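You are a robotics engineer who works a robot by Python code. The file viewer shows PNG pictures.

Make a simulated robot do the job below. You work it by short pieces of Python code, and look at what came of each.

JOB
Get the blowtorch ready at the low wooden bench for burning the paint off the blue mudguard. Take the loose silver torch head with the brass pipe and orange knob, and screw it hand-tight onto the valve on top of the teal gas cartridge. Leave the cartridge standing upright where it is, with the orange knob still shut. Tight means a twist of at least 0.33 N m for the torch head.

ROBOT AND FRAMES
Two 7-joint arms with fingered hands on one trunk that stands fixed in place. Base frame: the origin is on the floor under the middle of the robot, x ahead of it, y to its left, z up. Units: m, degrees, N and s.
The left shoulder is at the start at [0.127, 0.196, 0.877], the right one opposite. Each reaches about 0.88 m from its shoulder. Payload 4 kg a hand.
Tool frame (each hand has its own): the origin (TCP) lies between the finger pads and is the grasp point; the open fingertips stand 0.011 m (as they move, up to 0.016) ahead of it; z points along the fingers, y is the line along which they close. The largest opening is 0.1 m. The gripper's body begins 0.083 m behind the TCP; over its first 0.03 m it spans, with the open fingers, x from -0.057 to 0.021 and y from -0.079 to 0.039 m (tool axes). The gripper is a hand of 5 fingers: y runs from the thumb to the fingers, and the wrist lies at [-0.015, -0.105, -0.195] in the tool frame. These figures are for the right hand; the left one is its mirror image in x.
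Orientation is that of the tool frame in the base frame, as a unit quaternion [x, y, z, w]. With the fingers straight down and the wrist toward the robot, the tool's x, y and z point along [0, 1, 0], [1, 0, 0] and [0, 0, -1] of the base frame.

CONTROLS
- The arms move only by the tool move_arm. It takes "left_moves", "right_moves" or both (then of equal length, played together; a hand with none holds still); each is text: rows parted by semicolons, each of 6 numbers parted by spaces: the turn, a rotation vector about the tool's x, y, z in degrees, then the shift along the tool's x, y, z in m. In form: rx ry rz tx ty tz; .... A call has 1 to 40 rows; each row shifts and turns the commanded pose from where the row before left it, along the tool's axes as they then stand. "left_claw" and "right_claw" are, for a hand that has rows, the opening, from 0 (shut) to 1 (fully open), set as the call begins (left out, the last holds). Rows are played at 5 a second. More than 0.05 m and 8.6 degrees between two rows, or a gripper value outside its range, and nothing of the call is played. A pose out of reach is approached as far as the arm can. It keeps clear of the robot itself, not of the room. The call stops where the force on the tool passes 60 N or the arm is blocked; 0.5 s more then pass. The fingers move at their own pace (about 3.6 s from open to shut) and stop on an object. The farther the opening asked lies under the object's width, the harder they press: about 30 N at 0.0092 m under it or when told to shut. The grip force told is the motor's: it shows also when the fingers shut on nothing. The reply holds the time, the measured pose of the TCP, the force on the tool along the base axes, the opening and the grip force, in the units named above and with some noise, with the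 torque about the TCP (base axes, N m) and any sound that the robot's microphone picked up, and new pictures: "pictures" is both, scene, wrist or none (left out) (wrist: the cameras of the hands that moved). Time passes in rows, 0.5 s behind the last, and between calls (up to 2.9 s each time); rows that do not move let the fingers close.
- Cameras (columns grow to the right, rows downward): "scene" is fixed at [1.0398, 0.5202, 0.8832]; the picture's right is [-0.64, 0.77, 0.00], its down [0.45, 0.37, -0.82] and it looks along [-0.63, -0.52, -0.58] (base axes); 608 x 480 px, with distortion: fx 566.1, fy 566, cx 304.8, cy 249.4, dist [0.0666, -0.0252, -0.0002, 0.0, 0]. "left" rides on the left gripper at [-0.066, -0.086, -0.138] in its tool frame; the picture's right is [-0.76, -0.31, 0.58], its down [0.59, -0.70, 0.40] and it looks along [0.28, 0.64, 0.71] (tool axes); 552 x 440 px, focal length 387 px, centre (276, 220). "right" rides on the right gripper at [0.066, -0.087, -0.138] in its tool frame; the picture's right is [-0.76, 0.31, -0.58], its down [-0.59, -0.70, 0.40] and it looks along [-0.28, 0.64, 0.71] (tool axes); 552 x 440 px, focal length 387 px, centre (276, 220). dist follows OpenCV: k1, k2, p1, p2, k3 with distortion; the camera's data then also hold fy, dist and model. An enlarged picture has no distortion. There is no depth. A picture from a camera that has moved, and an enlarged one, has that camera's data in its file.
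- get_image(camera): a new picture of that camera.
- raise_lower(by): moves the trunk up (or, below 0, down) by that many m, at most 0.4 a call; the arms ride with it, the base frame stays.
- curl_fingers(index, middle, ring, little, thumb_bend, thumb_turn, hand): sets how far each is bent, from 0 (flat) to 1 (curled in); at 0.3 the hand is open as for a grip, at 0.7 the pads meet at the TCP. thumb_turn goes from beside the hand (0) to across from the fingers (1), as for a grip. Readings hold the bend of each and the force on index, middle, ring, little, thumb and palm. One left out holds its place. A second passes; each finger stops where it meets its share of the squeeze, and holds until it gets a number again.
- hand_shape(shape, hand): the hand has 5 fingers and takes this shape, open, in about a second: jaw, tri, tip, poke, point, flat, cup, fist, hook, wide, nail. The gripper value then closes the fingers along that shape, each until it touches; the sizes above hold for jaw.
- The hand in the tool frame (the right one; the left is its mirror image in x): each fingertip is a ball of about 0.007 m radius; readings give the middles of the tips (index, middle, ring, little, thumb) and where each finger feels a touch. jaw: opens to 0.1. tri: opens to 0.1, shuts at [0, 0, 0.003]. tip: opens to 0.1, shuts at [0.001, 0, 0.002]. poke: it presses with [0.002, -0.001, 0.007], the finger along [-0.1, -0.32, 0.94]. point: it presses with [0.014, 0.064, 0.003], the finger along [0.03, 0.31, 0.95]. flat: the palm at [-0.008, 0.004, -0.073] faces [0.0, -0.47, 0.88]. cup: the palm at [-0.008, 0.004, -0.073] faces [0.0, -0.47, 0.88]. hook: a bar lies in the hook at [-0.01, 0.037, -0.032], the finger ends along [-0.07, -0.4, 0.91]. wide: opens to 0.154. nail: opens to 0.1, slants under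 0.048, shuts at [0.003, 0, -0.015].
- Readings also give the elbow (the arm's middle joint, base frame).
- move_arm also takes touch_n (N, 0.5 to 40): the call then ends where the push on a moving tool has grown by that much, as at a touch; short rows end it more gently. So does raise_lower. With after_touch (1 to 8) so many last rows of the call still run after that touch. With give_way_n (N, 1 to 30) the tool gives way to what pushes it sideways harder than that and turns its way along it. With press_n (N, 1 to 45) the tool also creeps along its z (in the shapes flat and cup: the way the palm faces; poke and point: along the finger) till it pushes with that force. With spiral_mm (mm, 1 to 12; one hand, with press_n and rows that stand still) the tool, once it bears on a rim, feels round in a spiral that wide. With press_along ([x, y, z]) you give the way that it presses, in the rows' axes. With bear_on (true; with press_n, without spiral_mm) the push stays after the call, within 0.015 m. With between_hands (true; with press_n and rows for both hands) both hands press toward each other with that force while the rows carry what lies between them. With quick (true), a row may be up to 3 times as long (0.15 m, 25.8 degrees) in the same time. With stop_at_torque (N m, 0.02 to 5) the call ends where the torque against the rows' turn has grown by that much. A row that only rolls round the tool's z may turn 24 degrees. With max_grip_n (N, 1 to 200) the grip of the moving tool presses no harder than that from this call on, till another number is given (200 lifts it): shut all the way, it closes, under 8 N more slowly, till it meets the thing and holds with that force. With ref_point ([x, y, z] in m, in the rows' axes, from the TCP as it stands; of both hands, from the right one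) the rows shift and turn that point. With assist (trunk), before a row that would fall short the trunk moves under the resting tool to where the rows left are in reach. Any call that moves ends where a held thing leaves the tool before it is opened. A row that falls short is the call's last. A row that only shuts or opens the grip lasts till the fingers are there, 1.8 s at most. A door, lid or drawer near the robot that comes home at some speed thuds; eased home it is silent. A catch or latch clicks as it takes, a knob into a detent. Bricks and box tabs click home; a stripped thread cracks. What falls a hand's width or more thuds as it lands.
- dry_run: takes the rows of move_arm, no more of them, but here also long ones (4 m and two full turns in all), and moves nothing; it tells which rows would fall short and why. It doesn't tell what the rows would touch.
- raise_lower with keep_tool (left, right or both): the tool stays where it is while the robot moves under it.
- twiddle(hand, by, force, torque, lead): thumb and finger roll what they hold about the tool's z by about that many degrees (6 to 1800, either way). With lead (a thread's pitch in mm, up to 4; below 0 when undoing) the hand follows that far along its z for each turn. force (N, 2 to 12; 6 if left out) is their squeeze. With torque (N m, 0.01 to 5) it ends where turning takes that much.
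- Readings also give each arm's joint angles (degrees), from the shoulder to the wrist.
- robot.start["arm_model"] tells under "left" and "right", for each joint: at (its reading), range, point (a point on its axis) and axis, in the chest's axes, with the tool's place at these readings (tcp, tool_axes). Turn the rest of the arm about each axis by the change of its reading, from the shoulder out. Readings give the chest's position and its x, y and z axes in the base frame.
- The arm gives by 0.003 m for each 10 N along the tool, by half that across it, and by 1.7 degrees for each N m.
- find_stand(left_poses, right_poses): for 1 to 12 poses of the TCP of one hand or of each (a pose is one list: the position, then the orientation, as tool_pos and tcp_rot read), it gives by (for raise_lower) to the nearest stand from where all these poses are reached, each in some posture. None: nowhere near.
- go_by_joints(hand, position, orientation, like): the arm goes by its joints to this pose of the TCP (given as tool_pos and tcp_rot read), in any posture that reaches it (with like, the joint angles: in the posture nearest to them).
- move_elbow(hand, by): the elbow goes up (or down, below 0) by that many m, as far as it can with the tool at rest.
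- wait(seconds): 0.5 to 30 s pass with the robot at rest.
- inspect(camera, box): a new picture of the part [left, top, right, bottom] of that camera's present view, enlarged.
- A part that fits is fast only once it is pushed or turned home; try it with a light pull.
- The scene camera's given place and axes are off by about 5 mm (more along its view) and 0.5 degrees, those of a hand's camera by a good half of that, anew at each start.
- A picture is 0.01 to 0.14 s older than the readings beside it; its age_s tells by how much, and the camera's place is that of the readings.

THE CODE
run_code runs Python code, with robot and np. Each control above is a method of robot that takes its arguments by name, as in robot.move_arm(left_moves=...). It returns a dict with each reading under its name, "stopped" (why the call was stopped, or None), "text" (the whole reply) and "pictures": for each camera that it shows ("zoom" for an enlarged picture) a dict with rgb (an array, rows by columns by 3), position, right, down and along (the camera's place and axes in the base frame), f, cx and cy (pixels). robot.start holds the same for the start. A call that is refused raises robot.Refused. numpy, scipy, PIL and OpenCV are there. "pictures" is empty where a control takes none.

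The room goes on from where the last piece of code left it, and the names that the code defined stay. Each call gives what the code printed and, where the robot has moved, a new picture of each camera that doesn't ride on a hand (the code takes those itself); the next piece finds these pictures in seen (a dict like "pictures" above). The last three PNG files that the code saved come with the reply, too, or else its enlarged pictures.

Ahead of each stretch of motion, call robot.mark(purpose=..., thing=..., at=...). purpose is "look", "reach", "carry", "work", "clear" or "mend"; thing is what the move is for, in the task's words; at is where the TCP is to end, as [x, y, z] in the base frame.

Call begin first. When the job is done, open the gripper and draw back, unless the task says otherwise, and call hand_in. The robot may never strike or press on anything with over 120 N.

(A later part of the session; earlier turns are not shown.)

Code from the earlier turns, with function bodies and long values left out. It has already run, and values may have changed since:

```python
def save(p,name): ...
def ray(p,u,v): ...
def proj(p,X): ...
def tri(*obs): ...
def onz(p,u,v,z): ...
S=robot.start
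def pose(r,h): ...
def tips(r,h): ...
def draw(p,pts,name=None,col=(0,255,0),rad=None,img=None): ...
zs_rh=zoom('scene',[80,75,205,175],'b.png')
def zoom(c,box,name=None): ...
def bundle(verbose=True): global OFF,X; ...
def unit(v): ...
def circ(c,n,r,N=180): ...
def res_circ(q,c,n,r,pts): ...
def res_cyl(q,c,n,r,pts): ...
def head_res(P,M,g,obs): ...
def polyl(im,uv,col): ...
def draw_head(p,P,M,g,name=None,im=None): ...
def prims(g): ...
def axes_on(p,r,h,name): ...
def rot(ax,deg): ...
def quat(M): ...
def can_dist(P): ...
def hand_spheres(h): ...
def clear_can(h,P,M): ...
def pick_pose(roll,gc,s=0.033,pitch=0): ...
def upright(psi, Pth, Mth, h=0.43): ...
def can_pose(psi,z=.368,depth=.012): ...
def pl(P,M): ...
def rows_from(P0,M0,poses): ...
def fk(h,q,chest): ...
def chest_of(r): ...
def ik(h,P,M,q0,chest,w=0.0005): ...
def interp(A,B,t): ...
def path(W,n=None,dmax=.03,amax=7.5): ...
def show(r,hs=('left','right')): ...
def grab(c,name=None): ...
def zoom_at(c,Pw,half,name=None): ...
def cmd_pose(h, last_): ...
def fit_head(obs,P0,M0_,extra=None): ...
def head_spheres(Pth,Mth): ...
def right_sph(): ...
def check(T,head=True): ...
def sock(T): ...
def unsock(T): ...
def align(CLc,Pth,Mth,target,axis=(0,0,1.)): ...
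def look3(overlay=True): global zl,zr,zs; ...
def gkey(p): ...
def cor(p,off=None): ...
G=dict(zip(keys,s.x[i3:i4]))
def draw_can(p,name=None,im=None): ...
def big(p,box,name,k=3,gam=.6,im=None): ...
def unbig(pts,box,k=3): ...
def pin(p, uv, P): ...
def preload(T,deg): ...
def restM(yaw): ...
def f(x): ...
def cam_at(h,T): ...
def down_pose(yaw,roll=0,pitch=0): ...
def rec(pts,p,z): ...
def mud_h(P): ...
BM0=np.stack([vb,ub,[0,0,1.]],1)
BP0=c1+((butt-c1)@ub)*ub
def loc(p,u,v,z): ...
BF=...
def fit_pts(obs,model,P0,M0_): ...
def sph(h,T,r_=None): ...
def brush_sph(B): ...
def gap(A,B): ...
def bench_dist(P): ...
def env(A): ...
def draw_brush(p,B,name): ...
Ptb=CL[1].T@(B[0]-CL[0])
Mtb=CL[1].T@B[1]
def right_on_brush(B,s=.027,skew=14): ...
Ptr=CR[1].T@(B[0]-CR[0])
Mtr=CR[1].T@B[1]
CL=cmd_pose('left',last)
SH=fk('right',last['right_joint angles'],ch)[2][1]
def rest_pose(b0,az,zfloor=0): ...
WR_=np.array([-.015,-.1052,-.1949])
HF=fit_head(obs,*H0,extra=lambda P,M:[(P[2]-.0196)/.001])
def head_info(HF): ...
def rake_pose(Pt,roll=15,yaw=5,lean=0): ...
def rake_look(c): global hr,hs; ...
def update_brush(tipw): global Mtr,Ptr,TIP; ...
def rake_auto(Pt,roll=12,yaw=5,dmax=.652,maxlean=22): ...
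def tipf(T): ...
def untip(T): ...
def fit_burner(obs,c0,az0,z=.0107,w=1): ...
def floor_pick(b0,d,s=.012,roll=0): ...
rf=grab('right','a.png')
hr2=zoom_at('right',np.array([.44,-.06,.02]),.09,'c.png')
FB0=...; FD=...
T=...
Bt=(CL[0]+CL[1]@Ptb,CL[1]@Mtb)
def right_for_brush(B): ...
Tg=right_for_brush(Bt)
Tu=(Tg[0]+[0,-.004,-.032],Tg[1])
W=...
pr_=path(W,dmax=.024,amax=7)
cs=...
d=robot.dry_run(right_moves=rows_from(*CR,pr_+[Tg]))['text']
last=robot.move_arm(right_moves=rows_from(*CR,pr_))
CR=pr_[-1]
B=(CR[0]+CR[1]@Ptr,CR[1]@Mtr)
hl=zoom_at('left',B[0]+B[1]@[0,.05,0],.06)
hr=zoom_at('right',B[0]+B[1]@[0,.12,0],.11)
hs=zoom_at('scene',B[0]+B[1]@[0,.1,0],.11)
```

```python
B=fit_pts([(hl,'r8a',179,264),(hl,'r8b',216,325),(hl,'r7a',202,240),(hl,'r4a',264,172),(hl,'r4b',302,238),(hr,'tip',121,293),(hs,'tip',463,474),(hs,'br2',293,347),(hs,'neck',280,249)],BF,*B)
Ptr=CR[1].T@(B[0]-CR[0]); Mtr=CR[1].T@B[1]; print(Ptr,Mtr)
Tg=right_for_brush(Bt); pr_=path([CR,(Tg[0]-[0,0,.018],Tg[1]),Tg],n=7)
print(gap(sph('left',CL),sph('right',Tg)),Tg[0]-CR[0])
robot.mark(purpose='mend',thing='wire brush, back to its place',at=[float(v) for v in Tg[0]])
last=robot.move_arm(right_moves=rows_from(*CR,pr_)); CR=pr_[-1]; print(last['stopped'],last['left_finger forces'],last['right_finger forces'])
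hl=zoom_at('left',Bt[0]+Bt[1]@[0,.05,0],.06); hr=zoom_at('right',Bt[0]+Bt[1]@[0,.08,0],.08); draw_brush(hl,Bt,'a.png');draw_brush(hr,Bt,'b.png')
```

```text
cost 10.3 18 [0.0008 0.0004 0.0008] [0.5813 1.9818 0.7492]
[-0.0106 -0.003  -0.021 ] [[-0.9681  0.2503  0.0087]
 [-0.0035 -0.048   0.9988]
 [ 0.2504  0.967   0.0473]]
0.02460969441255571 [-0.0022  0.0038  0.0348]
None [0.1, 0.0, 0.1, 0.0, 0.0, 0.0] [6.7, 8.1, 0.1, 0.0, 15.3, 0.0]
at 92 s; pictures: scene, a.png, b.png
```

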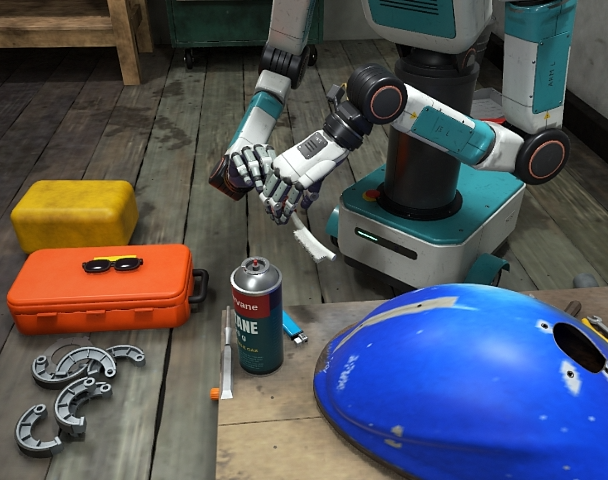

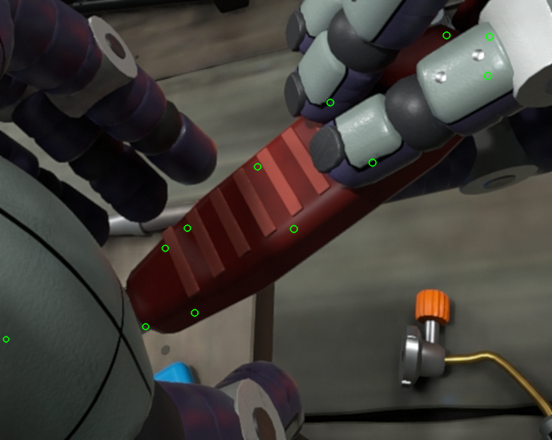

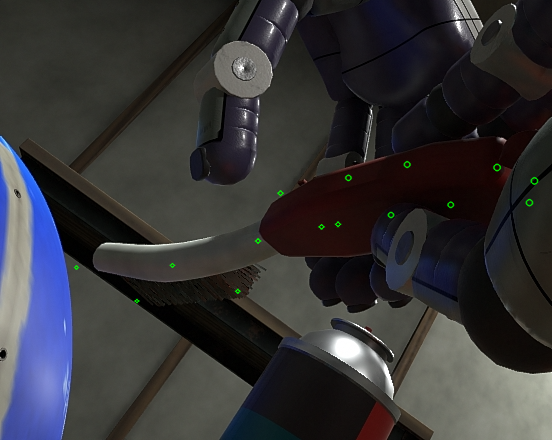

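```python
last=robot.move_arm(left_moves='0 0 0 0 0 0',left_claw=0.0,max_grip_n=14); show(last)
assert last['left_finger forces'][4]>8 and last['left_opening']>.01
tgt=(CR[0]-.07*Bt[1][:,1],CR[1]); pr_=[CR]*3+path([CR,tgt],n=5)
last=robot.move_arm(right_moves=rows_from(*CR,pr_),right_claw=.36); show(last); CR=tgt
hl=zoom_at('left',Bt[0]+Bt[1]@[0,.03,0],.06); hr=zoom_at('right',Bt[0]+Bt[1]@[0,.08,0],.08); draw_brush(hl,Bt,'a.png');draw_brush(hr,Bt,'b.png')
```

```text
t 94.3 stopped None {"left joints allow a turn about the tool's z of": [310.0, -30.0], 'trunk travel left (down, up)': [0.0, 0.747], 'chest position': [0.1408, 0.0013, 0.8036]}
{'tool_pos': [0.4505, -0.0006, 0.4081], 'tcp_rot': [0.824, 0.558, -0.048, 0.085], 'force': [-0.1, 0.0, 0.8], 'mean force': [-0.09, -0.15, -0.26], 'torque': [0.03, -0.03, 0.01], 'opening': 0.0164, 'grip_force': 13.9, 'shape': 'jaw', 'bend': [0.64, 0.66, 0.67, 0.69, 0.63, 1.0], 'finger forces': [7.1, 3.1, 2.6, 0.1, 12.4, 0.0], 'fingertips': [[-0.0067, 0.0156, 0.0043], [0.0116, 0.0125, 0.0026], [0.0288, 0.0107, 0.001], [0.0439, 0.0112, -0.0111], [0.0004, -0.0155, 0.0023]], 'touch': [[-0.0058, 0.012, 0.0031], [0.0094, 0.0076, 0.0032], [0.0286, 0.006, 0.0012], None, [-0.0006, -0.0118, 0.0036]], 'joint angles': [15.5, 10.9, -29.8, 136.3, 3.3, -76.9, 14.8], 'elbow': [0.1118, 0.2439, 0.4589]}
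{'tool_pos': [0.434, -0.0429, 0.4164], 'tcp_rot': [0.15, 0.734, 0.627, 0.213], 'force': [-0.1, -1.2, 0.4], 'mean force': [-0.2, 0.13, -0.09], 'torque': [-0.06, 0.0, 0.05], 'opening': 0.0067, 'grip_force': 16.0, 'shape': 'jaw', 'bend': [0.67, 0.68, 0.7, 0.71, 0.66, 1.0], 'finger forces': [6.9, 7.6, 0.0, 0.1, 14.8, 0.0], 'fingertips': [[0.0061, 0.0111, 0.0035], [-0.0107, 0.0088, 0.0042], [-0.0268, 0.0052, 0.0008], [-0.0435, 0.0083, -0.0125], [0.0006, -0.0129, 0.0028]], 'touch': [[0.006, 0.0062, 0.0032], [-0.0102, 0.0051, 0.0032], None, None, [-0.0005, -0.0075, 0.003]], 'joint angles': [9.6, 24.1, -19.2, 93.5, -24.9, 66.9, 36.4], 'elbow': [0.0878, -0.3268, 0.4814]}
t 97.5 stopped None {"right joints allow a turn about the tool's z of": [310.0, -350.0], 'trunk travel left (down, up)': [0.0, 0.747], 'chest position': [0.1432, -0.0015, 0.8029]}
{'tool_pos': [0.4506, -0.0007, 0.4081], 'tcp_rot': [0.823, 0.559, -0.048, 0.084], 'force': [0.0, 0.5, -0.4], 'torque': [-0.04, 0.0, 0.01], 'opening': 0.0157, 'grip_force': 13.8, 'shape': 'jaw', 'bend': [0.63, 0.66, 0.69, 0.69, 0.63, 1.0], 'finger forces': [7.3, 3.3, 2.2, 0.1, 12.6, 0.0], 'fingertips': [[-0.006, 0.0171, 0.0048], [0.0099, 0.0122, 0.0033], [0.0273, 0.0103, -0.0002], [0.0439, 0.0112, -0.0111], [-0.0009, -0.0156, 0.002]], 'touch': [[-0.0075, 0.0119, 0.0035], [0.009, 0.0066, 0.0033], [0.0282, 0.0047, 0.0008], None, [-0.001, -0.01, 0.0024]], 'joint angles': [15.6, 10.8, -29.8, 136.4, 3.3, -77.0, 14.9], 'elbow': [0.1113, 0.244, 0.4568]}
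{'tool_pos': [0.4128, -0.1097, 0.4315], 'tcp_rot': [0.15, 0.734, 0.627, 0.213], 'force': [-0.8, -0.3, -0.2], 'torque': [0.01, -0.02, 0.01], 'opening': 0.0354, 'grip_force': 0.1, 'shape': 'jaw', 'bend': [0.55, 0.56, 0.56, 0.56, 0.55, 1.0], 'finger forces': [0.0, 0.0, 0.0, 0.0, 0.1, 0.0], 'fingertips': [[0.0054, 0.0244, 0.004], [-0.0108, 0.025, 0.0042], [-0.0282, 0.0255, 0.0012], [-0.042, 0.0268, -0.0119], [0.0, -0.0275, 0.0032]], 'joint angles': [3.6, 30.1, -12.1, 96.7, -21.0, 71.8, 38.7], 'elbow': [0.0617, -0.3644, 0.509]}
at 98 s; pictures: scene, a.png, b.png
```

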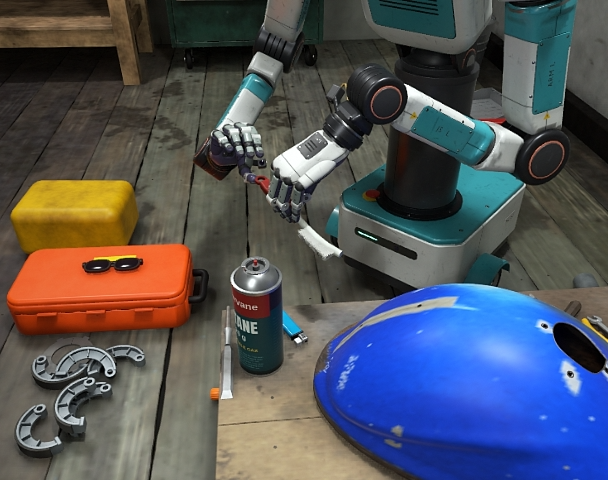

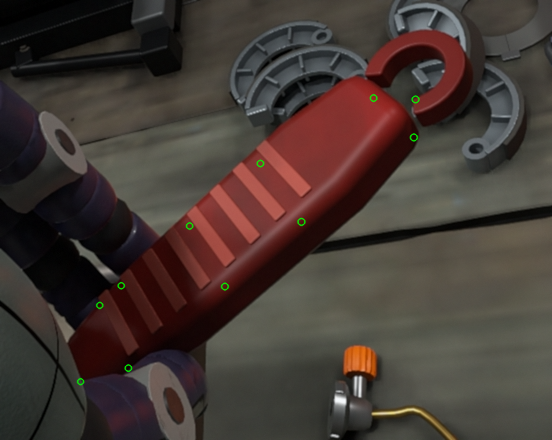

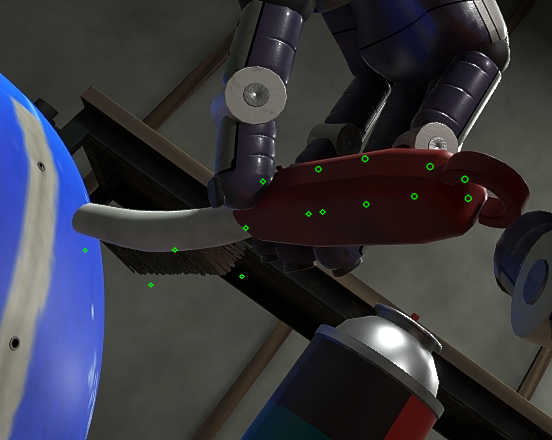

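```python
B=fit_pts([(hl,'r1a',265,143),(hl,'r1b',307,196),(hl,'r4a',193,207),(hl,'r4b',231,263),(hl,'r7a',124,272),(hl,'ring',423,73),(hl,'gapb',414,109),(hl,'gapa',376,74),(hr,'tip',77,218)],BF,*Bt)
Ptb=CL[1].T@(B[0]-CL[0]); Mtb=CL[1].T@B[1]; print(Ptb,Mtb)
Mpl=BM0@Mtb.T; Ppl=BP0+[.003,0,0]-Mpl@Ptb; print(Ppl,Mpl[:,2],np.array(last['left_fingertips'])@Mpl.T+Ppl)
hovL=(Ppl+[0,0,.02],Mpl)
WL=[CL,(np.array([.355,.09,.355]),interp(CL,hovL,.4)[1]),(np.array([.297,.26,.325]),interp(CL,hovL,.85)[1]),(Ppl+[0,-.015,.045],Mpl),hovL]
Tp=floor_pick(FB0,FD,s=.014); hovR=(Tp[0]+[0,0,.055],Tp[1])
WR=[CR,(np.array([.40,-.14,.36]),interp(CR,hovR,.35)[1]),(np.array([.44,-.1,.19]),interp(CR,hovR,.9)[1]),hovR]
pl_=path(WL,dmax=.024); pr_=path(WR,n=len(pl_))
cs=np.array([np.r_[env(sph('left',a_)),env(brush_sph((a_[0]+a_[1]@Ptb,a_[1]@Mtb))),env(sph('right',b_)),gap(sph('left',a_),sph('right',b_))] for a_,b_ in zip(pl_,pr_)]); print(len(pl_),cs.min(0))
d=robot.dry_run(left_moves=rows_from(*CL,pl_+[(Ppl,Mpl)]),right_moves=rows_from(*CR,pr_+[(Tp[0]-[0,0,.003],Tp[1])]))['text']; print(d)
assert d.startswith('every') and cs.min()>.012
robot.mark(purpose='mend',thing='silver torch head (and wire brush back to its place)',at=[float(v) for v in hovR[0]])
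last=robot.move_arm(left_moves=rows_from(*CL,pl_),right_moves=rows_from(*CR,pr_)); show(last); CL=pl_[-1]; CR=pr_[-1]; print(CL[0],CR[0])
grab('left','a.png'); rf=grab('right','b.png'); hr3=zoom_at('right',FB0+.03*FD,.06,'c.png')
```

```text
cost 5.7 18 [0.0012 0.0005 0.0014] [0.6259 2.2369 0.6614]
[-0.0728  0.0101  0.0022] [[ 0.1659  0.9861  0.0022]
 [ 0.9843 -0.1657  0.0602]
 [ 0.0598 -0.0078 -0.9982]]
[0.2975 0.3688 0.2588] [ 0.0567 -0.0204 -0.9982] [[0.3114 0.3568 0.255 ]
 [0.3127 0.3734 0.2563]
 [0.3173 0.3903 0.2597]
 [0.3237 0.4056 0.2706]
 [0.2829 0.3737 0.2559]]
21 [0.088  0.019  0.015  0.092  0.021  0.016  0.116  0.192  0.028  0.0929]
every row is in reach
left fingertips at the last pose, as now bent (base frame): [[0.311, 0.357, 0.256], [0.313, 0.374, 0.257], [0.317, 0.39, 0.26], [0.323, 0.405, 0.271], [0.283, 0.374, 0.256]]
right fingertips at the last pose, as now bent (base frame): [[0.471, -0.044, 0.006], [0.487, -0.049, 0.006], [0.503, -0.054, 0.009], [0.516, -0.058, 0.022], [0.458, -0.094, 0.007]]
t 102.2 stopped None {"left joints allow a turn about the tool's z of": [230.0, -80.0], "right joints allow a turn about the tool's z of": [0.0, -60.0], 'trunk travel left (down, up)': [0.0, 0.747], 'chest position': [0.1436, -0.0014, 0.8024]}
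{'tool_pos': [0.2982, 0.3687, 0.278], 'tcp_rot': [0.828, 0.56, 0.016, 0.024], 'force': [-1.5, -0.2, 0.3], 'torque': [-0.01, 0.01, -0.01], 'opening': 0.0153, 'grip_force': 13.9, 'shape': 'jaw', 'bend': [0.64, 0.66, 0.69, 0.69, 0.63, 1.0], 'finger forces': [6.9, 3.2, 2.2, 0.0, 12.0, 0.0], 'fingertips': [[-0.0055, 0.016, 0.0047], [0.0099, 0.0122, 0.0033], [0.0273, 0.0103, -0.0002], [0.0439, 0.0112, -0.0111], [0.0002, -0.0161, 0.0023]], 'touch': [[-0.0073, 0.0112, 0.0035], [0.0086, 0.0071, 0.0026], [0.0289, 0.0048, 0.0003], None, [-0.0012, -0.0114, 0.0029]], 'joint angles': [-44.1, 58.5, 11.4, 116.3, 15.5, -3.9, 25.9], 'elbow': [0.0039, 0.4926, 0.7118]}
{'tool_pos': [0.4655, -0.0699, 0.0688], 'tcp_rot': [0.174, 0.985, 0.0, 0.0], 'force': [-0.8, 0.1, 1.4], 'torque': [-0.01, -0.01, 0.03], 'opening': 0.0354, 'grip_force': 0.1, 'shape': 'jaw', 'bend': [0.55, 0.56, 0.56, 0.56, 0.55, 1.0], 'finger forces': [0.0, 0.1, 0.0, 0.0, 0.1, 0.0], 'fingertips': [[0.0054, 0.0244, 0.004], [-0.0108, 0.025, 0.0042], [-0.0282, 0.0255, 0.0012], [-0.042, 0.0268, -0.0119], [0.0, -0.0275, 0.0032]], 'joint angles': [51.0, 26.3, -78.6, 60.3, -91.3, 16.7, 114.9], 'elbow': [0.2878, -0.3196, 0.4994]}
[0.2975 0.3688 0.2788] [ 0.4671 -0.0681  0.0677]
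at 102 s; pictures: scene, a.png, b.png, c.png
```

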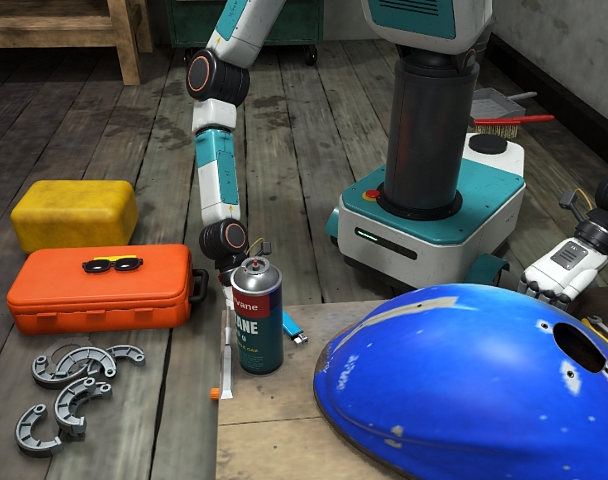

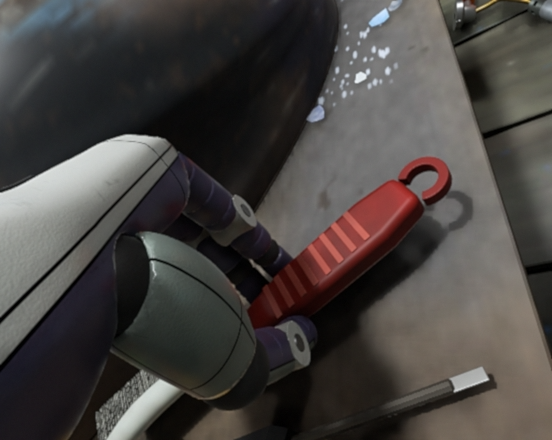

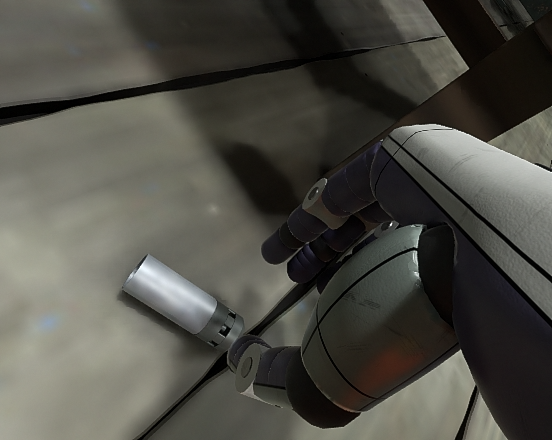

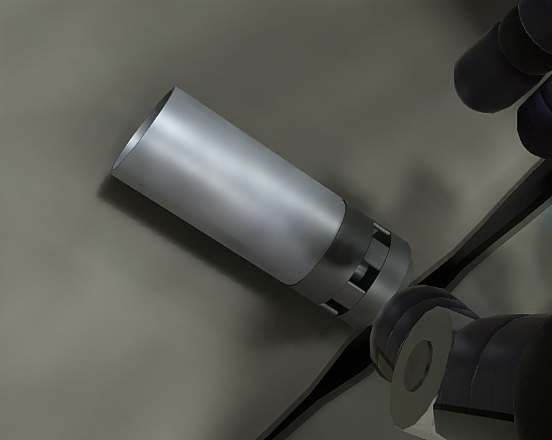

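```python
FB0,FD=fit_burner([(hr3,'bur',[(190,96),(335,194),(125,182),(285,283)]),(hr3,'b1',[(175,86),(150,112),(111,170),(130,159),(160,118)]),(hr3,'b0',[(408,242)])],FB0,160)
Tp=floor_pick(FB0,FD,s=.014); 
off=CR[0]+CR[1]@[.0664,-.0868,-.138]-hr3['position']; print(off,CR[0]-last['right_tool_pos'])
Tp=(Tp[0]+off*[1,1,0],Tp[1])
Tl=(np.r_[Ppl[:2],.2622],Mpl)
pr_=path([CR,(Tp[0]+[0,0,.02],Tp[1]),(Tp[0]+[0,0,.002],Tp[1])],n=7)+[Tp]; pl_=path([CL,Tl],n=8)
robot.mark(purpose='mend',thing='silver torch head (and wire brush back to its place)',at=[float(v) for v in Tp[0]])
last=robot.move_arm(left_moves=rows_from(*CL,pl_),right_moves=rows_from(*CR,pr_)); show(last); CL=pl_[-1]; CR=pr_[-1]; print(CL[0],CR[0])
grab('left','a.png'); hr4=zoom_at('right',FB0+.03*FD,.05); draw(cor(hr4),tips(last,'right'),'c.png',rad=.007)
```

```text
[ 0.4793 -0.0719  0.0107] 159.57179392986586 2.838078934166912
[0.0014 0.0007 0.0001] [ 0.0016  0.0018 -0.0011]
t 104.2 stopped None {"left joints allow a turn about the tool's z of": [240.0, -80.0], "right joints allow a turn about the tool's z of": [120.0, -10.0], 'trunk travel left (down, up)': [0.0, 0.747], 'chest position': [0.1435, -0.0014, 0.8024]}
{'tool_pos': [0.2969, 0.3691, 0.2631], 'tcp_rot': [0.828, 0.56, 0.016, 0.024], 'force': [-1.1, -0.3, 0.8], 'torque': [-0.03, 0.05, -0.02], 'opening': 0.0153, 'grip_force': 13.9, 'shape': 'jaw', 'bend': [0.64, 0.66, 0.69, 0.69, 0.63, 1.0], 'finger forces': [6.8, 3.3, 2.2, 0.1, 13.4, 0.1], 'fingertips': [[-0.0055, 0.016, 0.0047], [0.0099, 0.0122, 0.0033], [0.0273, 0.0103, -0.0002], [0.0439, 0.0112, -0.0111], [0.0002, -0.0161, 0.0023]], 'touch': [[-0.007, 0.0114, 0.0035], [0.0083, 0.0069, 0.0034], [0.028, 0.0058, 0.0008], None, [-0.001, -0.0116, 0.0037]], 'joint angles': [-40.1, 58.0, 7.4, 113.6, 15.0, -3.1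, 25.3], 'elbow': [0.0043, 0.4909, 0.6959]}
{'tool_pos': [0.4678, -0.0662, 0.0133], 'tcp_rot': [0.175, 0.985, 0.001, 0.0], 'force': [0.0, -0.1, -0.3], 'torque': [-0.02, 0.04, 0.0], 'opening': 0.0354, 'grip_force': 0.0, 'shape': 'jaw', 'bend': [0.55, 0.56, 0.56, 0.56, 0.55, 1.0], 'finger forces': [0.0, 0.0, 0.0, 0.1, 0.0, 0.0], 'fingertips': [[0.0054, 0.0244, 0.004], [-0.0108, 0.025, 0.0042], [-0.0282, 0.0255, 0.0012], [-0.042, 0.0268, -0.0119], [0.0, -0.0275, 0.0032]], 'joint angles': [46.7, 11.3, -60.3, 32.2, -71.7, 25.0, 74.7], 'elbow': [0.2815, -0.2382, 0.4759]}
[0.2975 0.3688 0.2622] [ 0.4675 -0.0663  0.0127]
at 104 s; pictures: scene, a.png, c.png
```

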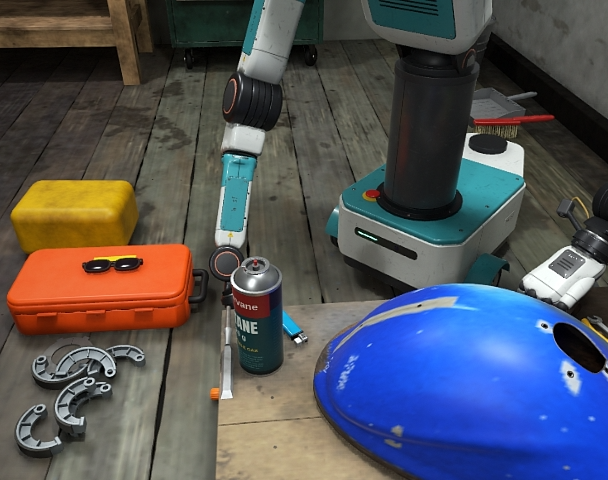

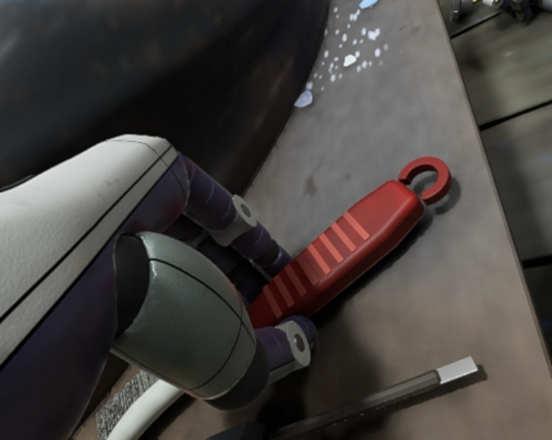

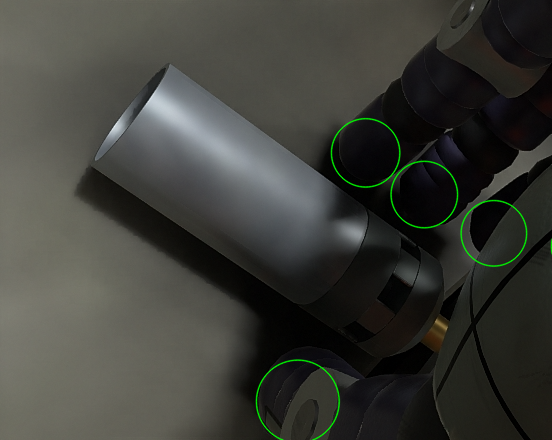

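```python
b0,dd=fit_burner([(hr4,'bur',[(185,75),(360,203),(110,173),(295,299)]),(hr4,'b1',[(168,64),(130,104),(93,160),(115,146),(152,100)]),(hr4,'b0',[(436,260)])],FB0,160)
Pc_=hr4['position']-CR[1]@[.0664,-.0868,-.138]; loc_=CR[1].T@(b0-Pc_); print(loc_,CR[1].T@dd)
tgt=(CR[0]+CR[1]@[loc_[0]+.0155,loc_[1],.0012],CR[1]); print(tgt[0]-CR[0])
last=robot.move_arm(left_moves=rows_from(*CL,[(CL[0]-[0,0,.0008],CL[1])]*2),right_moves=rows_from(*CR,[tgt]*2),left_claw=.36); CR=tgt; CL=(CL[0]-[0,0,.0008],CL[1]); show(last)
assert max(last['right_finger forces'])<2
last=robot.move_arm(right_moves='0 0 0 0 0 0',right_claw=0.0,max_grip_n=14); show(last,['right'])
grab('left','a.png'); hr4=zoom_at('right',FB0+.03*FD,.05); draw(cor(hr4),tips(last,'right'),'c.png',rad=.007)
```

```text
[ 0.4802 -0.0715  0.0107] 159.22139264263186 1.5281535742187213
[-0.0125 -0.0007  0.002 ] [1.     0.0061 0.    ]
[-0.0031  0.0004 -0.0012]
t 105.1 stopped None {"left joints allow a turn about the tool's z of": [240.0, -80.0], "right joints allow a turn about the tool's z of": [120.0, -10.0], 'trunk travel left (down, up)': [0.0, 0.747], 'chest position': [0.1435, -0.0014, 0.8024]}
{'tool_pos': [0.2973, 0.3682, 0.2625], 'tcp_rot': [0.829, 0.559, 0.015, 0.023], 'force': [0.4, 0.7, 1.4], 'torque': [-0.01, 0.02, 0.03], 'opening': 0.0191, 'grip_force': 0.0, 'shape': 'jaw', 'bend': [0.6, 0.64, 0.66, 0.67, 0.62, 1.0], 'finger forces': [0.3, 0.2, 0.1, 0.1, 2.8, 0.1], 'fingertips': [[-0.0059, 0.0182, 0.0045], [0.0111, 0.0149, 0.0045], [0.0271, 0.012, 0.0], [0.0432, 0.0137, -0.0112], [-0.0003, -0.0168, 0.0019]], 'touch': [None, None, None, None, [-0.0041, -0.0182, 0.0098]], 'joint angles': [-39.9, 58.1, 7.2, 113.5, 15.1, -3.2, 25.4], 'elbow': [0.0057, 0.4908, 0.7008]}
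{'tool_pos': [0.4648, -0.0676, 0.0127], 'tcp_rot': [0.174, 0.985, 0.0, 0.0], 'force': [0.2, 0.7, 0.2], 'torque': [-0.02, 0.0, 0.01], 'opening': 0.0354, 'grip_force': 0.1, 'shape': 'jaw', 'bend': [0.55, 0.56, 0.56, 0.56, 0.55, 1.0], 'finger forces': [0.0, 0.0, 0.0, 0.0, 0.0, 0.0], 'fingertips': [[0.0054, 0.0244, 0.004], [-0.0108, 0.025, 0.0042], [-0.0282, 0.0255, 0.0012], [-0.042, 0.0268, -0.0119], [0.0, -0.0275, 0.0032]], 'joint angles': [46.3, 11.6, -60.6, 32.9, -72.0, 24.6, 75.2], 'elbow': [0.2803, -0.2383, 0.474]}
t 107.0 stopped None {"right joints allow a turn about the tool's z of": [120.0, -10.0], 'trunk travel left (down, up)': [0.0, 0.747], 'chest position': [0.1435, -0.0016, 0.8024]}
{'tool_pos': [0.465, -0.0676, 0.0131], 'tcp_rot': [0.178, 0.984, 0.001, 0.001], 'force': [-0.6, 0.2, -0.5], 'mean force': [-0.17, -0.08, 0.26], 'torque': [0.02, 0.03, 0.03], 'opening': 0.0138, 'grip_force': 13.9, 'shape': 'jaw', 'bend': [0.64, 0.64, 0.69, 0.69, 0.63, 1.0], 'finger forces': [8.5, 5.0, 0.0, 0.0, 13.1, 0.0], 'fingertips': [[0.0059, 0.014, 0.004], [-0.0107, 0.0133, 0.0035], [-0.028, 0.0086, 0.0012], [-0.0421, 0.0106, -0.0103], [0.0007, -0.0163, 0.0034]], 'touch': [[0.0062, 0.0101, 0.0028], [-0.0106, 0.0103, 0.0038], None, None, [0.0001, -0.01, 0.0015]], 'joint angles': [46.2, 11.7, -60.7, 33.3, -72.0, 24.3, 75.7], 'elbow': [0.2751, -0.2407, 0.4744]}
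at 107 s; pictures: scene, a.png, c.png
```

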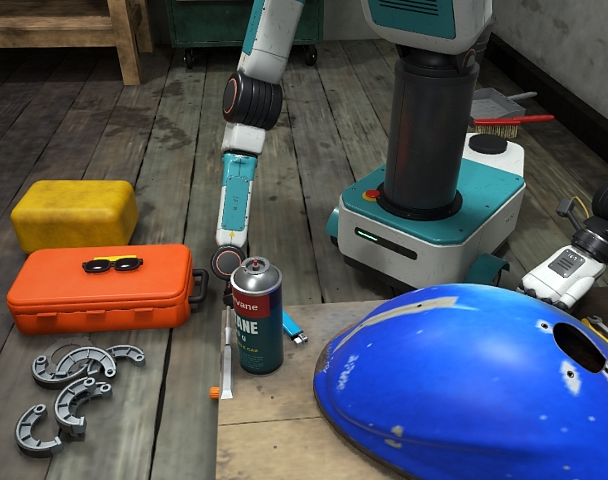

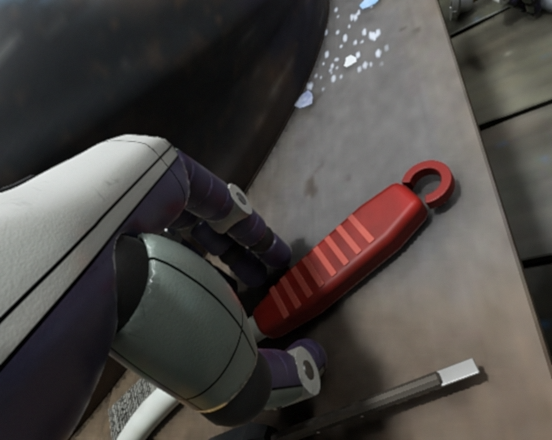

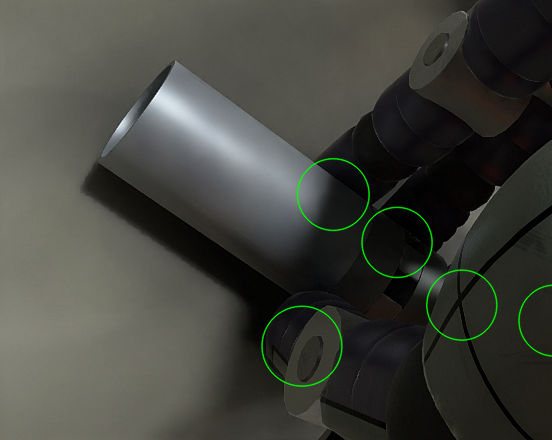

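```python
tgt=(CR[0]+[-.008,-.008,.04],CR[1]); pr_=[CR]+path([CR,tgt],n=7); tl=(CL[0]+[-.003,-.02,.05],CL[1]); pl_=path([CL,(CL[0]+[0,-.002,.025],CL[1]),tl],n=8)
robot.mark(purpose='mend',thing='silver torch head',at=[float(v) for v in tgt[0]])
last=robot.move_arm(left_moves=rows_from(*CL,pl_),right_moves=rows_from(*CR,pr_),max_grip_n=18); show(last); CL=pl_[-1]; CR=pr_[-1]
grab('right','a.png'); hr5=zoom_at('right',CR[0]+CR[1]@[.015,0,0],.05,'c.png'); hl5=zoom_at('left',CR[0]+CR[1]@[-.04,.02,0],.12,'b.png')
```

```text
t 108.9 stopped None {"left joints allow a turn about the tool's z of": [20.0, -80.0], "right joints allow a turn about the tool's z of": [0.0, -50.0], 'trunk travel left (down, up)': [0.0, 0.747], 'chest position': [0.1436, -0.0014, 0.8024]}
{'tool_pos': [0.295, 0.3495, 0.3119], 'tcp_rot': [0.828, 0.56, 0.016, 0.023], 'force': [-0.2, -0.4, 0.0], 'torque': [0.01, -0.04, 0.01], 'opening': 0.0361, 'grip_force': 0.0, 'shape': 'jaw', 'bend': [0.56, 0.56, 0.56, 0.56, 0.56, 1.0], 'finger forces': [0.0, 0.1, 0.1, 0.0, 0.0, 0.0], 'fingertips': [[-0.0059, 0.0256, 0.0043], [0.0109, 0.0254, 0.0042], [0.0266, 0.0255, -0.0001], [0.0421, 0.0266, -0.0115], [-0.0003, -0.0265, 0.0027]], 'joint angles': [-51.0, 56.7, 18.2, 124.7, 15.5, -8.5, 25.7], 'elbow': [-0.0117, 0.4873, 0.7316]}
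{'tool_pos': [0.4576, -0.0751, 0.0526], 'tcp_rot': [0.179, 0.984, 0.0, 0.001], 'force': [-0.3, -0.1, -0.3], 'torque': [-0.04, 0.01, -0.01], 'opening': 0.0121, 'grip_force': 17.8, 'shape': 'jaw', 'bend': [0.65, 0.64, 0.69, 0.69, 0.65, 1.0], 'finger forces': [11.2, 6.0, 0.2, 0.0, 17.1, 0.0], 'fingertips': [[0.0052, 0.013, 0.0034], [-0.0126, 0.0144, 0.0038], [-0.028, 0.0086, 0.0012], [-0.0423, 0.0097, -0.0102], [-0.0001, -0.0173, 0.002]], 'touch': [[0.0061, 0.009, 0.0022], [-0.0122, 0.0098, 0.0032], None, None, [-0.0012, -0.0115, 0.0026]], 'joint angles': [48.7, 24.8, -76.3, 56.4, -85.1, 16.4, 106.0], 'elbow': [0.2814, -0.314, 0.4919]}
at 109 s; pictures: scene, a.png, c.png, b.png
```

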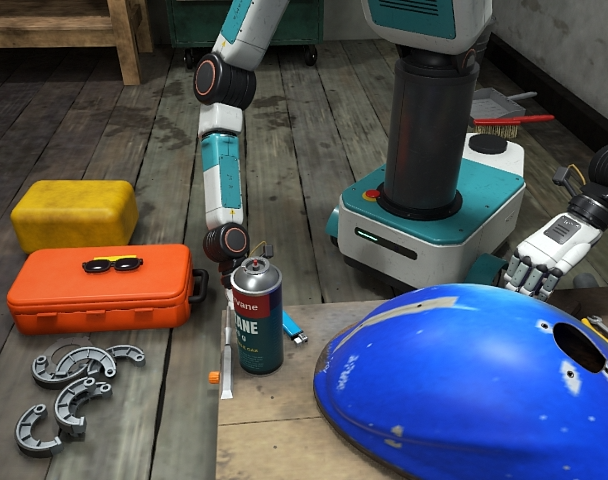

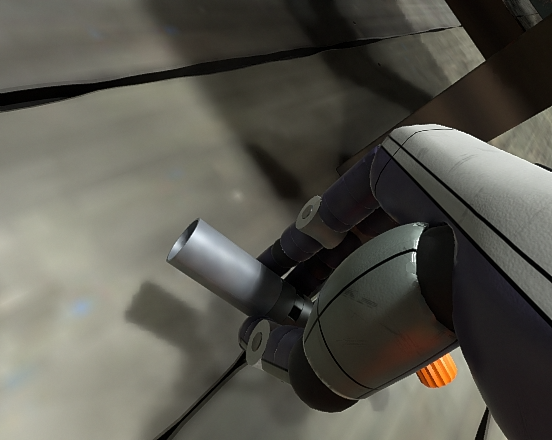

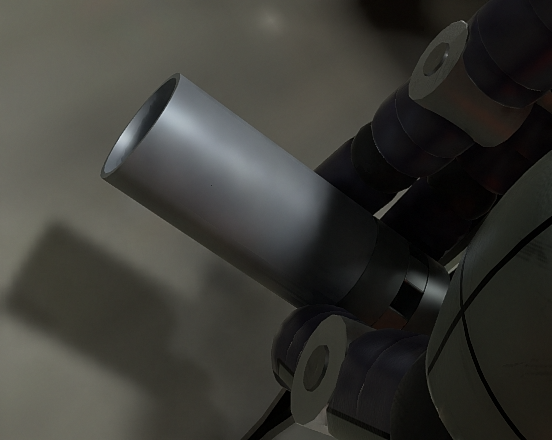

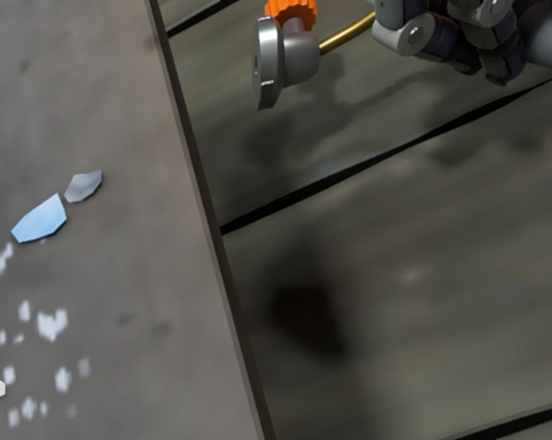

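```python
def on_tool_x(p,uv,T,x):
    o,d=ray(cor(p),*uv); o=T[1].T@(o-T[0]); d=T[1].T@d; return o+d*(x-o[0])/d[0]
T0=pose(S,'right')
for n,uv,x in [('mcp',(242,108),.007),('pip',(233,277),.016),('dip',(208,359),.006),('tip',(206,413),.006),('thumb ip',(527,215),.009),('thumb mcp',(462,128),0),('palm edge',(330,125),.015),('palm edge',(368,60),.015),('palm edge',(372,25),.015)]: print(n,on_tool_x(zs_rh,uv,T0,x))
hs5=zoom('scene',[185,355,245,403],'a.png'); hr5b=zoom('right',[400,330,490,402],'b.png')
az=np.degrees(np.arctan2(dd[1],dd[0])); e=prims(G)['bur']; bF=HF[1]@e[2]; Q=rot([0,0,1],az-np.degrees(np.arctan2(bF[1],bF[0])))
H0=(b0+[-.008,-.008,.04]+Q@(HF[1]@(-e[1])),Q@HF[1])
obs=[(hr5,'bur',[(195,85),(370,212),(115,188),(285,297)]),(hr5,'b1',[(179,73),(140,103),(100,176),(130,160),(168,110)]),(hl5,'hole',[(255,56),(255,72)]),(hl5,'f0',[(258,108),(251,70),(258,20)]),(hl5,'f1',[(272,107),(279,60),(272,19)]),(hl5,'p1',[(320,48)])]
HH=fit_head(obs,*H0); draw_head(hl5,*HH,G,'c.png'); draw_head(hs5,*HH,G,'a.png'); draw_head(hr5b,*HH,G,'b.png')
Prh=CR[1].T@(HH[0]-CR[0]); Mrh=CR[1].T@HH[1]; print(Prh,Mrh[:,2],'b0',Prh+Mrh@e[1],Mrh@e[2])
```

```text
mcp [ 0.007   0.0265 -0.076 ]
pip [ 0.016   0.0441 -0.0378]
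dip [ 0.006   0.0501 -0.0135]
tip [0.006  0.0539 0.001 ]
thumb ip [ 0.009  -0.0595 -0.0192]
thumb mcp [ 0.     -0.0475 -0.0467]
palm edge [ 0.015   0.0063 -0.0674]
palm edge [ 0.015  -0.0087 -0.0807]
palm edge [ 0.015  -0.0117 -0.0893]
cost 8.9 18 sd [0.0006 0.0006 0.0007] [1.0013 0.305  0.4239]
[-0.0908  0.0622 -0.0057] [ 0.4645 -0.8262  0.3187] b0 [-0.0165 -0.0014 -0.002 ] [ 0.9962 -0.0444 -0.0754]
at 109 s; pictures: c.png, a.png, b.png
```

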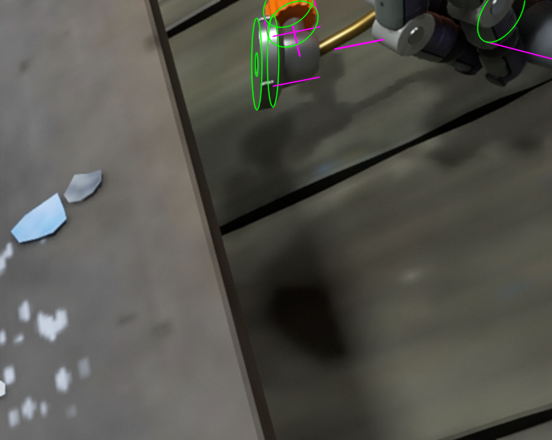

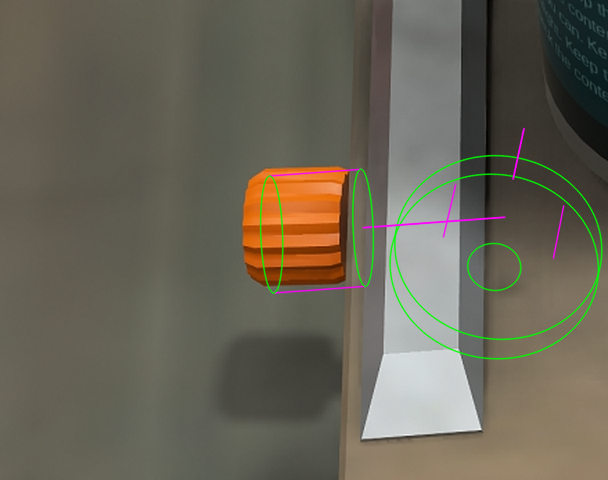

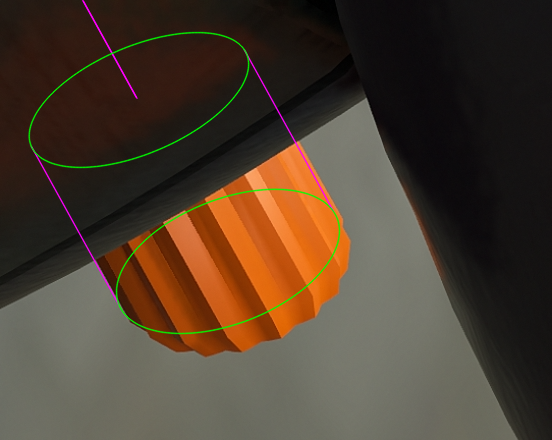

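```python
NL=unit([0,-.47,.88]); UL=unit([0,.88,.47]); SEAT=np.array([.053,-.0015,-.0638])
def left_for_head(TR,gap_=.002,ax=0.):
    b=TR[1]@Mrh@e[2]; p=TR[0]+TR[1]@(Prh+Mrh@e[1]); n=-TR[1][:,2]; n=unit(n-b*(n@b))
    M=np.stack([-b,np.cross(n,-b),n],1)@np.stack([[1.,0,0],UL,NL],1).T
    return p-M@(SEAT+gap_*NL+[ax,0,0]),M
def side_pose(psi,pitch=0,roll=0):
    return rot([0,0,1],psi)@rot([0,1,0],pitch)@np.array([[0,0,1.],[0,-1,0],[1,0,0]])@rot([0,0,1],roll)
ch=chest_of(last)
for Pq in ([.45,-.06,.42],[.42,-.03,.45]):
  for psi in (40,55):
    for pitch,roll in ((0,0),(20,0),(20,20),(20,-20),(30,-30)):
        TR=(np.array(Pq),side_pose(psi,pitch,roll)); TLq=left_for_head(TR)
        ql,e1,a1=ik('left',*TLq,np.array([10,30,-20,100,30,-20,90.]),ch); qr,e2,a2=ik('right',*TR,np.array([20,20,-40,90,40,20,60.]),ch)
        print(Pq,psi,pitch,roll,TR[1][:,0].round(2),ql.round(0),round(a1,1),fk('left',ql,ch)[2][[3,5]].round(2).tolist(),qr.round(0),round(a2,1),env(sph('left',TLq)))
Plh=TLq[1].T@(TR[0]+TR[1]@Prh-TLq[0]); Mlh=TLq[1].T@TR[1]@Mrh; print(Plh,Mlh[:,2])
```

```text
[0.45, -0.06, 0.42] 40 0 0 [0. 0. 1.] [ 52.  38. -77. 108.  13.  13. 103.] 0.0 [[0.28, 0.38, 0.53], [0.4, 0.1, 0.44]] [-13.   5. -20. 115.  40.  23.  42.] 0.0 [0.136 0.102 0.141]
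[0.45, -0.06, 0.42] 40 20 0 [0.26 0.22 0.94] [ 47.  36. -73. 104.  12.  23. 120.] 0.0 [[0.27, 0.37, 0.52], [0.4, 0.1, 0.42]] [  1.  29. -44. 128. 110.  52. -24.] 0.1 [0.131 0.088 0.118]
[0.45, -0.06, 0.42] 40 20 20 [ 0.47 -0.06  0.88] [ 23.  16. -31. 110.  84. -48.  38.] 0.0 [[0.16, 0.28, 0.46], [0.42, 0.1, 0.47]] [-22. -23. -10. 134.  -2. -23.  70.] 0.0 [0.119 0.104 0.157]
[0.45, -0.06, 0.42] 40 20 -20 [0.03 0.47 0.88] [ 35.  27. -60.  94.   4.  44. 113.] 0.0 [[0.21, 0.33, 0.48], [0.39, 0.09, 0.37]] [-17.  -3. -13. 123.  20.   8.  31.] 0.0 [0.134 0.084 0.072]
[0.45, -0.06, 0.42] 40 30 -30 [0.01 0.66 0.75] [ 30.  20. -55.  87.   7.  57. 114.] 0.0 [[0.19, 0.29, 0.46], [0.38, 0.07, 0.34]] [ -2.  31. -39. 127.  99.  39. -43.] 0.1 [0.129 0.098 0.057]
[0.45, -0.06, 0.42] 55 0 0 [0. 0. 1.] [ 31.  31. -58. 112.  19.   4.  84.] 0.0 [[0.19, 0.35, 0.49], [0.36, 0.08, 0.44]] [ -8.  21. -23. 116.  42.  19.  52.] 0.0 [0.139 0.138 0.151]
[0.45, -0.06, 0.42] 55 20 0 [0.2  0.28 0.94] [ 31.  30. -58. 107.  20.  16. 101.] 0.0 [[0.19, 0.35, 0.48], [0.36, 0.08, 0.42]] [ 13.  46. -54. 129. 117.  47. -17.] 0.1 [0.134 0.125 0.128]
[0.45, -0.06, 0.42] 55 20 20 [0.46 0.07 0.88] [ 38.  34. -60. 114.  48.  -8.  89.] 0.0 [[0.22, 0.36, 0.5], [0.38, 0.09, 0.47]] [-15.  -5.  -9. 135.  11. -32.  70.] 0.0 [0.132 0.132 0.156]
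[0.45, -0.06, 0.42] 55 20 -20 [-0.1   0.46  0.88] [ 25.  22. -52.  96.   9.  39.  98.] 0.0 [[0.16, 0.3, 0.47], [0.35, 0.07, 0.37]] [-11.  16. -16. 123.  24.   5.  40.] 0.0 [0.138 0.122 0.091]
[0.45, -0.06, 0.42] 55 30 -30 [-0.16  0.64  0.75] [ 23.  15. -49.  88.   9.  54. 101.] 0.0 [[0.15, 0.26, 0.46], [0.35, 0.04, 0.34]] [-11.  18. -15. 127.  15.  -3.  38.] 0.0 [0.136 0.135 0.084]
[0.42, -0.03, 0.45] 40 0 0 [0. 0. 1.] [ 48.  45. -75. 119.  15.  11. 101.] 0.0 [[0.26, 0.42, 0.55], [0.37, 0.13, 0.47]] [-19.   1. -24. 120.  38.  23.  38.] 0.0 [0.151 0.119 0.171]
[0.42, -0.03, 0.45] 40 20 0 [0.26 0.22 0.94] [ 44.  43. -70. 114.  13.  21. 119.] 0.0 [[0.24, 0.41, 0.54], [0.37, 0.13, 0.45]] [ -4.  24. -46. 133. 105.  52. -31.] 0.1 [0.149 0.104 0.148]
[0.42, -0.03, 0.45] 40 20 20 [ 0.47 -0.06  0.88] [ 20.  24. -31. 120.  85. -46.  43.] 0.0 [[0.14, 0.32, 0.47], [0.39, 0.13, 0.5]] [  4.  26. -54. 138. 122.  68. -26.] 0.1 [0.149 0.12  0.185]
[0.42, -0.03, 0.45] 40 20 -20 [0.03 0.47 0.88] [ 31.  35. -58. 105.   5.  41. 112.] 0.0 [[0.19, 0.37, 0.5], [0.36, 0.12, 0.4]] [-24.  -6. -18. 128.  17.   9.  28.] 0.0 [0.149 0.096 0.101]
[0.42, -0.03, 0.45] 40 30 -30 [0.01 0.66 0.75] [ 25.  27. -53.  99.   8.  53. 113.] 0.0 [[0.16, 0.33, 0.48], [0.35, 0.1, 0.37]] [ -6.  26. -42. 132.  97.  40. -51.] 0.1 [0.149 0.107 0.082]
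[0.42, -0.03, 0.45] 55 0 0 [0. 0. 1.] [ 25.  37. -54. 122.  21.   1.  82.] 0.0 [[0.16, 0.38, 0.5], [0.33, 0.11, 0.47]] [-14.  16. -24. 123.  38.  16.  47.] 0.0 [0.151 0.155 0.18 ]
[0.42, -0.03, 0.45] 55 20 0 [0.2  0.28 0.94] [ 25.  37. -55. 118.  22.  14.  99.] 0.0 [[0.16, 0.38, 0.5], [0.33, 0.11, 0.45]] [ 10.  43. -57. 136. 116.  52. -25.] 0.1 [0.149 0.141 0.157]
[0.42, -0.03, 0.45] 55 20 20 [0.46 0.07 0.88] [ 29.  38. -52. 124.  49. -12.  85.] 0.0 [[0.18, 0.39, 0.51], [0.35, 0.12, 0.5]] [-23. -10. -14. 141.   7. -32.  65.] 0.0 [0.147 0.149 0.184]
[0.42, -0.03, 0.45] 55 20 -20 [-0.1   0.46  0.88] [ 20.  29. -50. 107.  10.  37.  97.] 0.0 [[0.13, 0.34, 0.48], [0.32, 0.1, 0.4]] [-17.  11. -18. 130.  20.   2.  38.] 0.0 [0.15  0.135 0.117]
[0.42, -0.03, 0.45] 55 30 -30 [-0.16  0.64  0.75] [ 17.  21. -47. 100.  10.  51.  99.] 0.0 [[0.12, 0.3, 0.47], [0.32, 0.07, 0.37]] [-17.  13. -18. 134.  10.  -6.  35.] 0.0 [0.15  0.144 0.105]
[ 0.1295  0.0462 -0.0253] [-0.4754 -0.5423 -0.6927]
at 109 s; pictures: none, as the robot has not moved
```

```python
TRg=(np.array([.47,-.07,.42]),side_pose(55,5,0)); TLg=left_for_head(TRg)
preR=(TRg[0]+TLg[1]@(np.array([.048,0,0])+.02*NL),TRg[1])
WR=[CR,(np.array([.42,-.12,.16]),interp(CR,preR,.3)[1]),(np.array([.43,-.13,.29]),interp(CR,preR,.8)[1]),preR]
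WL=[CL,(np.array([.31,.2,.345]),interp(CL,TLg,.25)[1]),(np.array([.40,.02,.41]),interp(CL,TLg,.7)[1]),(TLg[0]-.03*TLg[1]@NL+[0,0,.005],interp(CL,TLg,.97)[1]),TLg]
pl_=path(WL,dmax=.026); pr_=path(WR,n=len(pl_))
def hsph(T,P_,M_): H,r=head_spheres(P_,M_); return H@T[1].T+T[0],r
cs=np.array([np.r_[env(sph('left',a_)),env(hsph(b_,Prh,Mrh)),env(sph('right',b_)),gap(sph('left',a_),sph('right',b_)),gap(sph('left',a_),hsph(b_,Prh,Mrh))] for a_,b_ in zip(pl_,pr_)]); print(len(pl_),cs.min(0)); print(cs[-9:,-2:])
d=robot.dry_run(left_moves=rows_from(*CL,pl_+[TLg]),right_moves=rows_from(*CR,pr_+[TRg]))['text']; print(d)
C,r,n=hand_spheres('right')
for T in (preR,TRg): print(dict(zip(n,((C@T[1].T+T[0]-TLg[0])@TLg[1]).round(3).tolist())))
```

```text
24 [0.085  0.034  0.049  0.105  0.223  0.01   0.133  0.212  0.045  0.0135 0.0168]
[[0.1637 0.141 ]
 [0.1485 0.1263]
 [0.1345 0.1137]
 [0.1177 0.0979]
 [0.0945 0.0773]
 [0.0673 0.0545]
 [0.0388 0.0338]
 [0.0221 0.0215]
 [0.0135 0.0168]]
every row is in reach
left fingertips at the last pose, as now bent (base frame): [[0.485, -0.139, 0.465], [0.485, -0.139, 0.449], [0.486, -0.136, 0.432], [0.49, -0.126, 0.417], [0.434, -0.132, 0.458]]
right fingertips at the last pose, as now bent (base frame): [[0.483, -0.076, 0.426], [0.484, -0.077, 0.408], [0.477, -0.078, 0.392], [0.47, -0.089, 0.379], [0.458, -0.059, 0.419]]
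{'wrist': [0.08, -0.194, 0.076], 'wr2': [0.083, -0.166, 0.064], 'flange': [0.086, -0.139, 0.051], 'cam': [-0.001, -0.159, 0.037], 'bracket': [0.042, -0.154, 0.046], 'cable': [-0.01, -0.181, 0.044], 'palm': [0.114, -0.033, 0.04], 'thumb0': [0.074, -0.083, 0.009], 'thumb1': [0.079, -0.074, -0.019]}
{'wrist': [0.032, -0.184, 0.059], 'wr2': [0.035, -0.157, 0.046], 'flange': [0.038, -0.13, 0.033], 'cam': [-0.049, -0.149, 0.019], 'bracket': [-0.006, -0.144, 0.028], 'cable': [-0.058, -0.171, 0.027], 'palm': [0.066, -0.024, 0.022], 'thumb0': [0.026, -0.074, -0.008], 'thumb1': [0.031, -0.064, -0.037]}
at 109 s; pictures: scene
```

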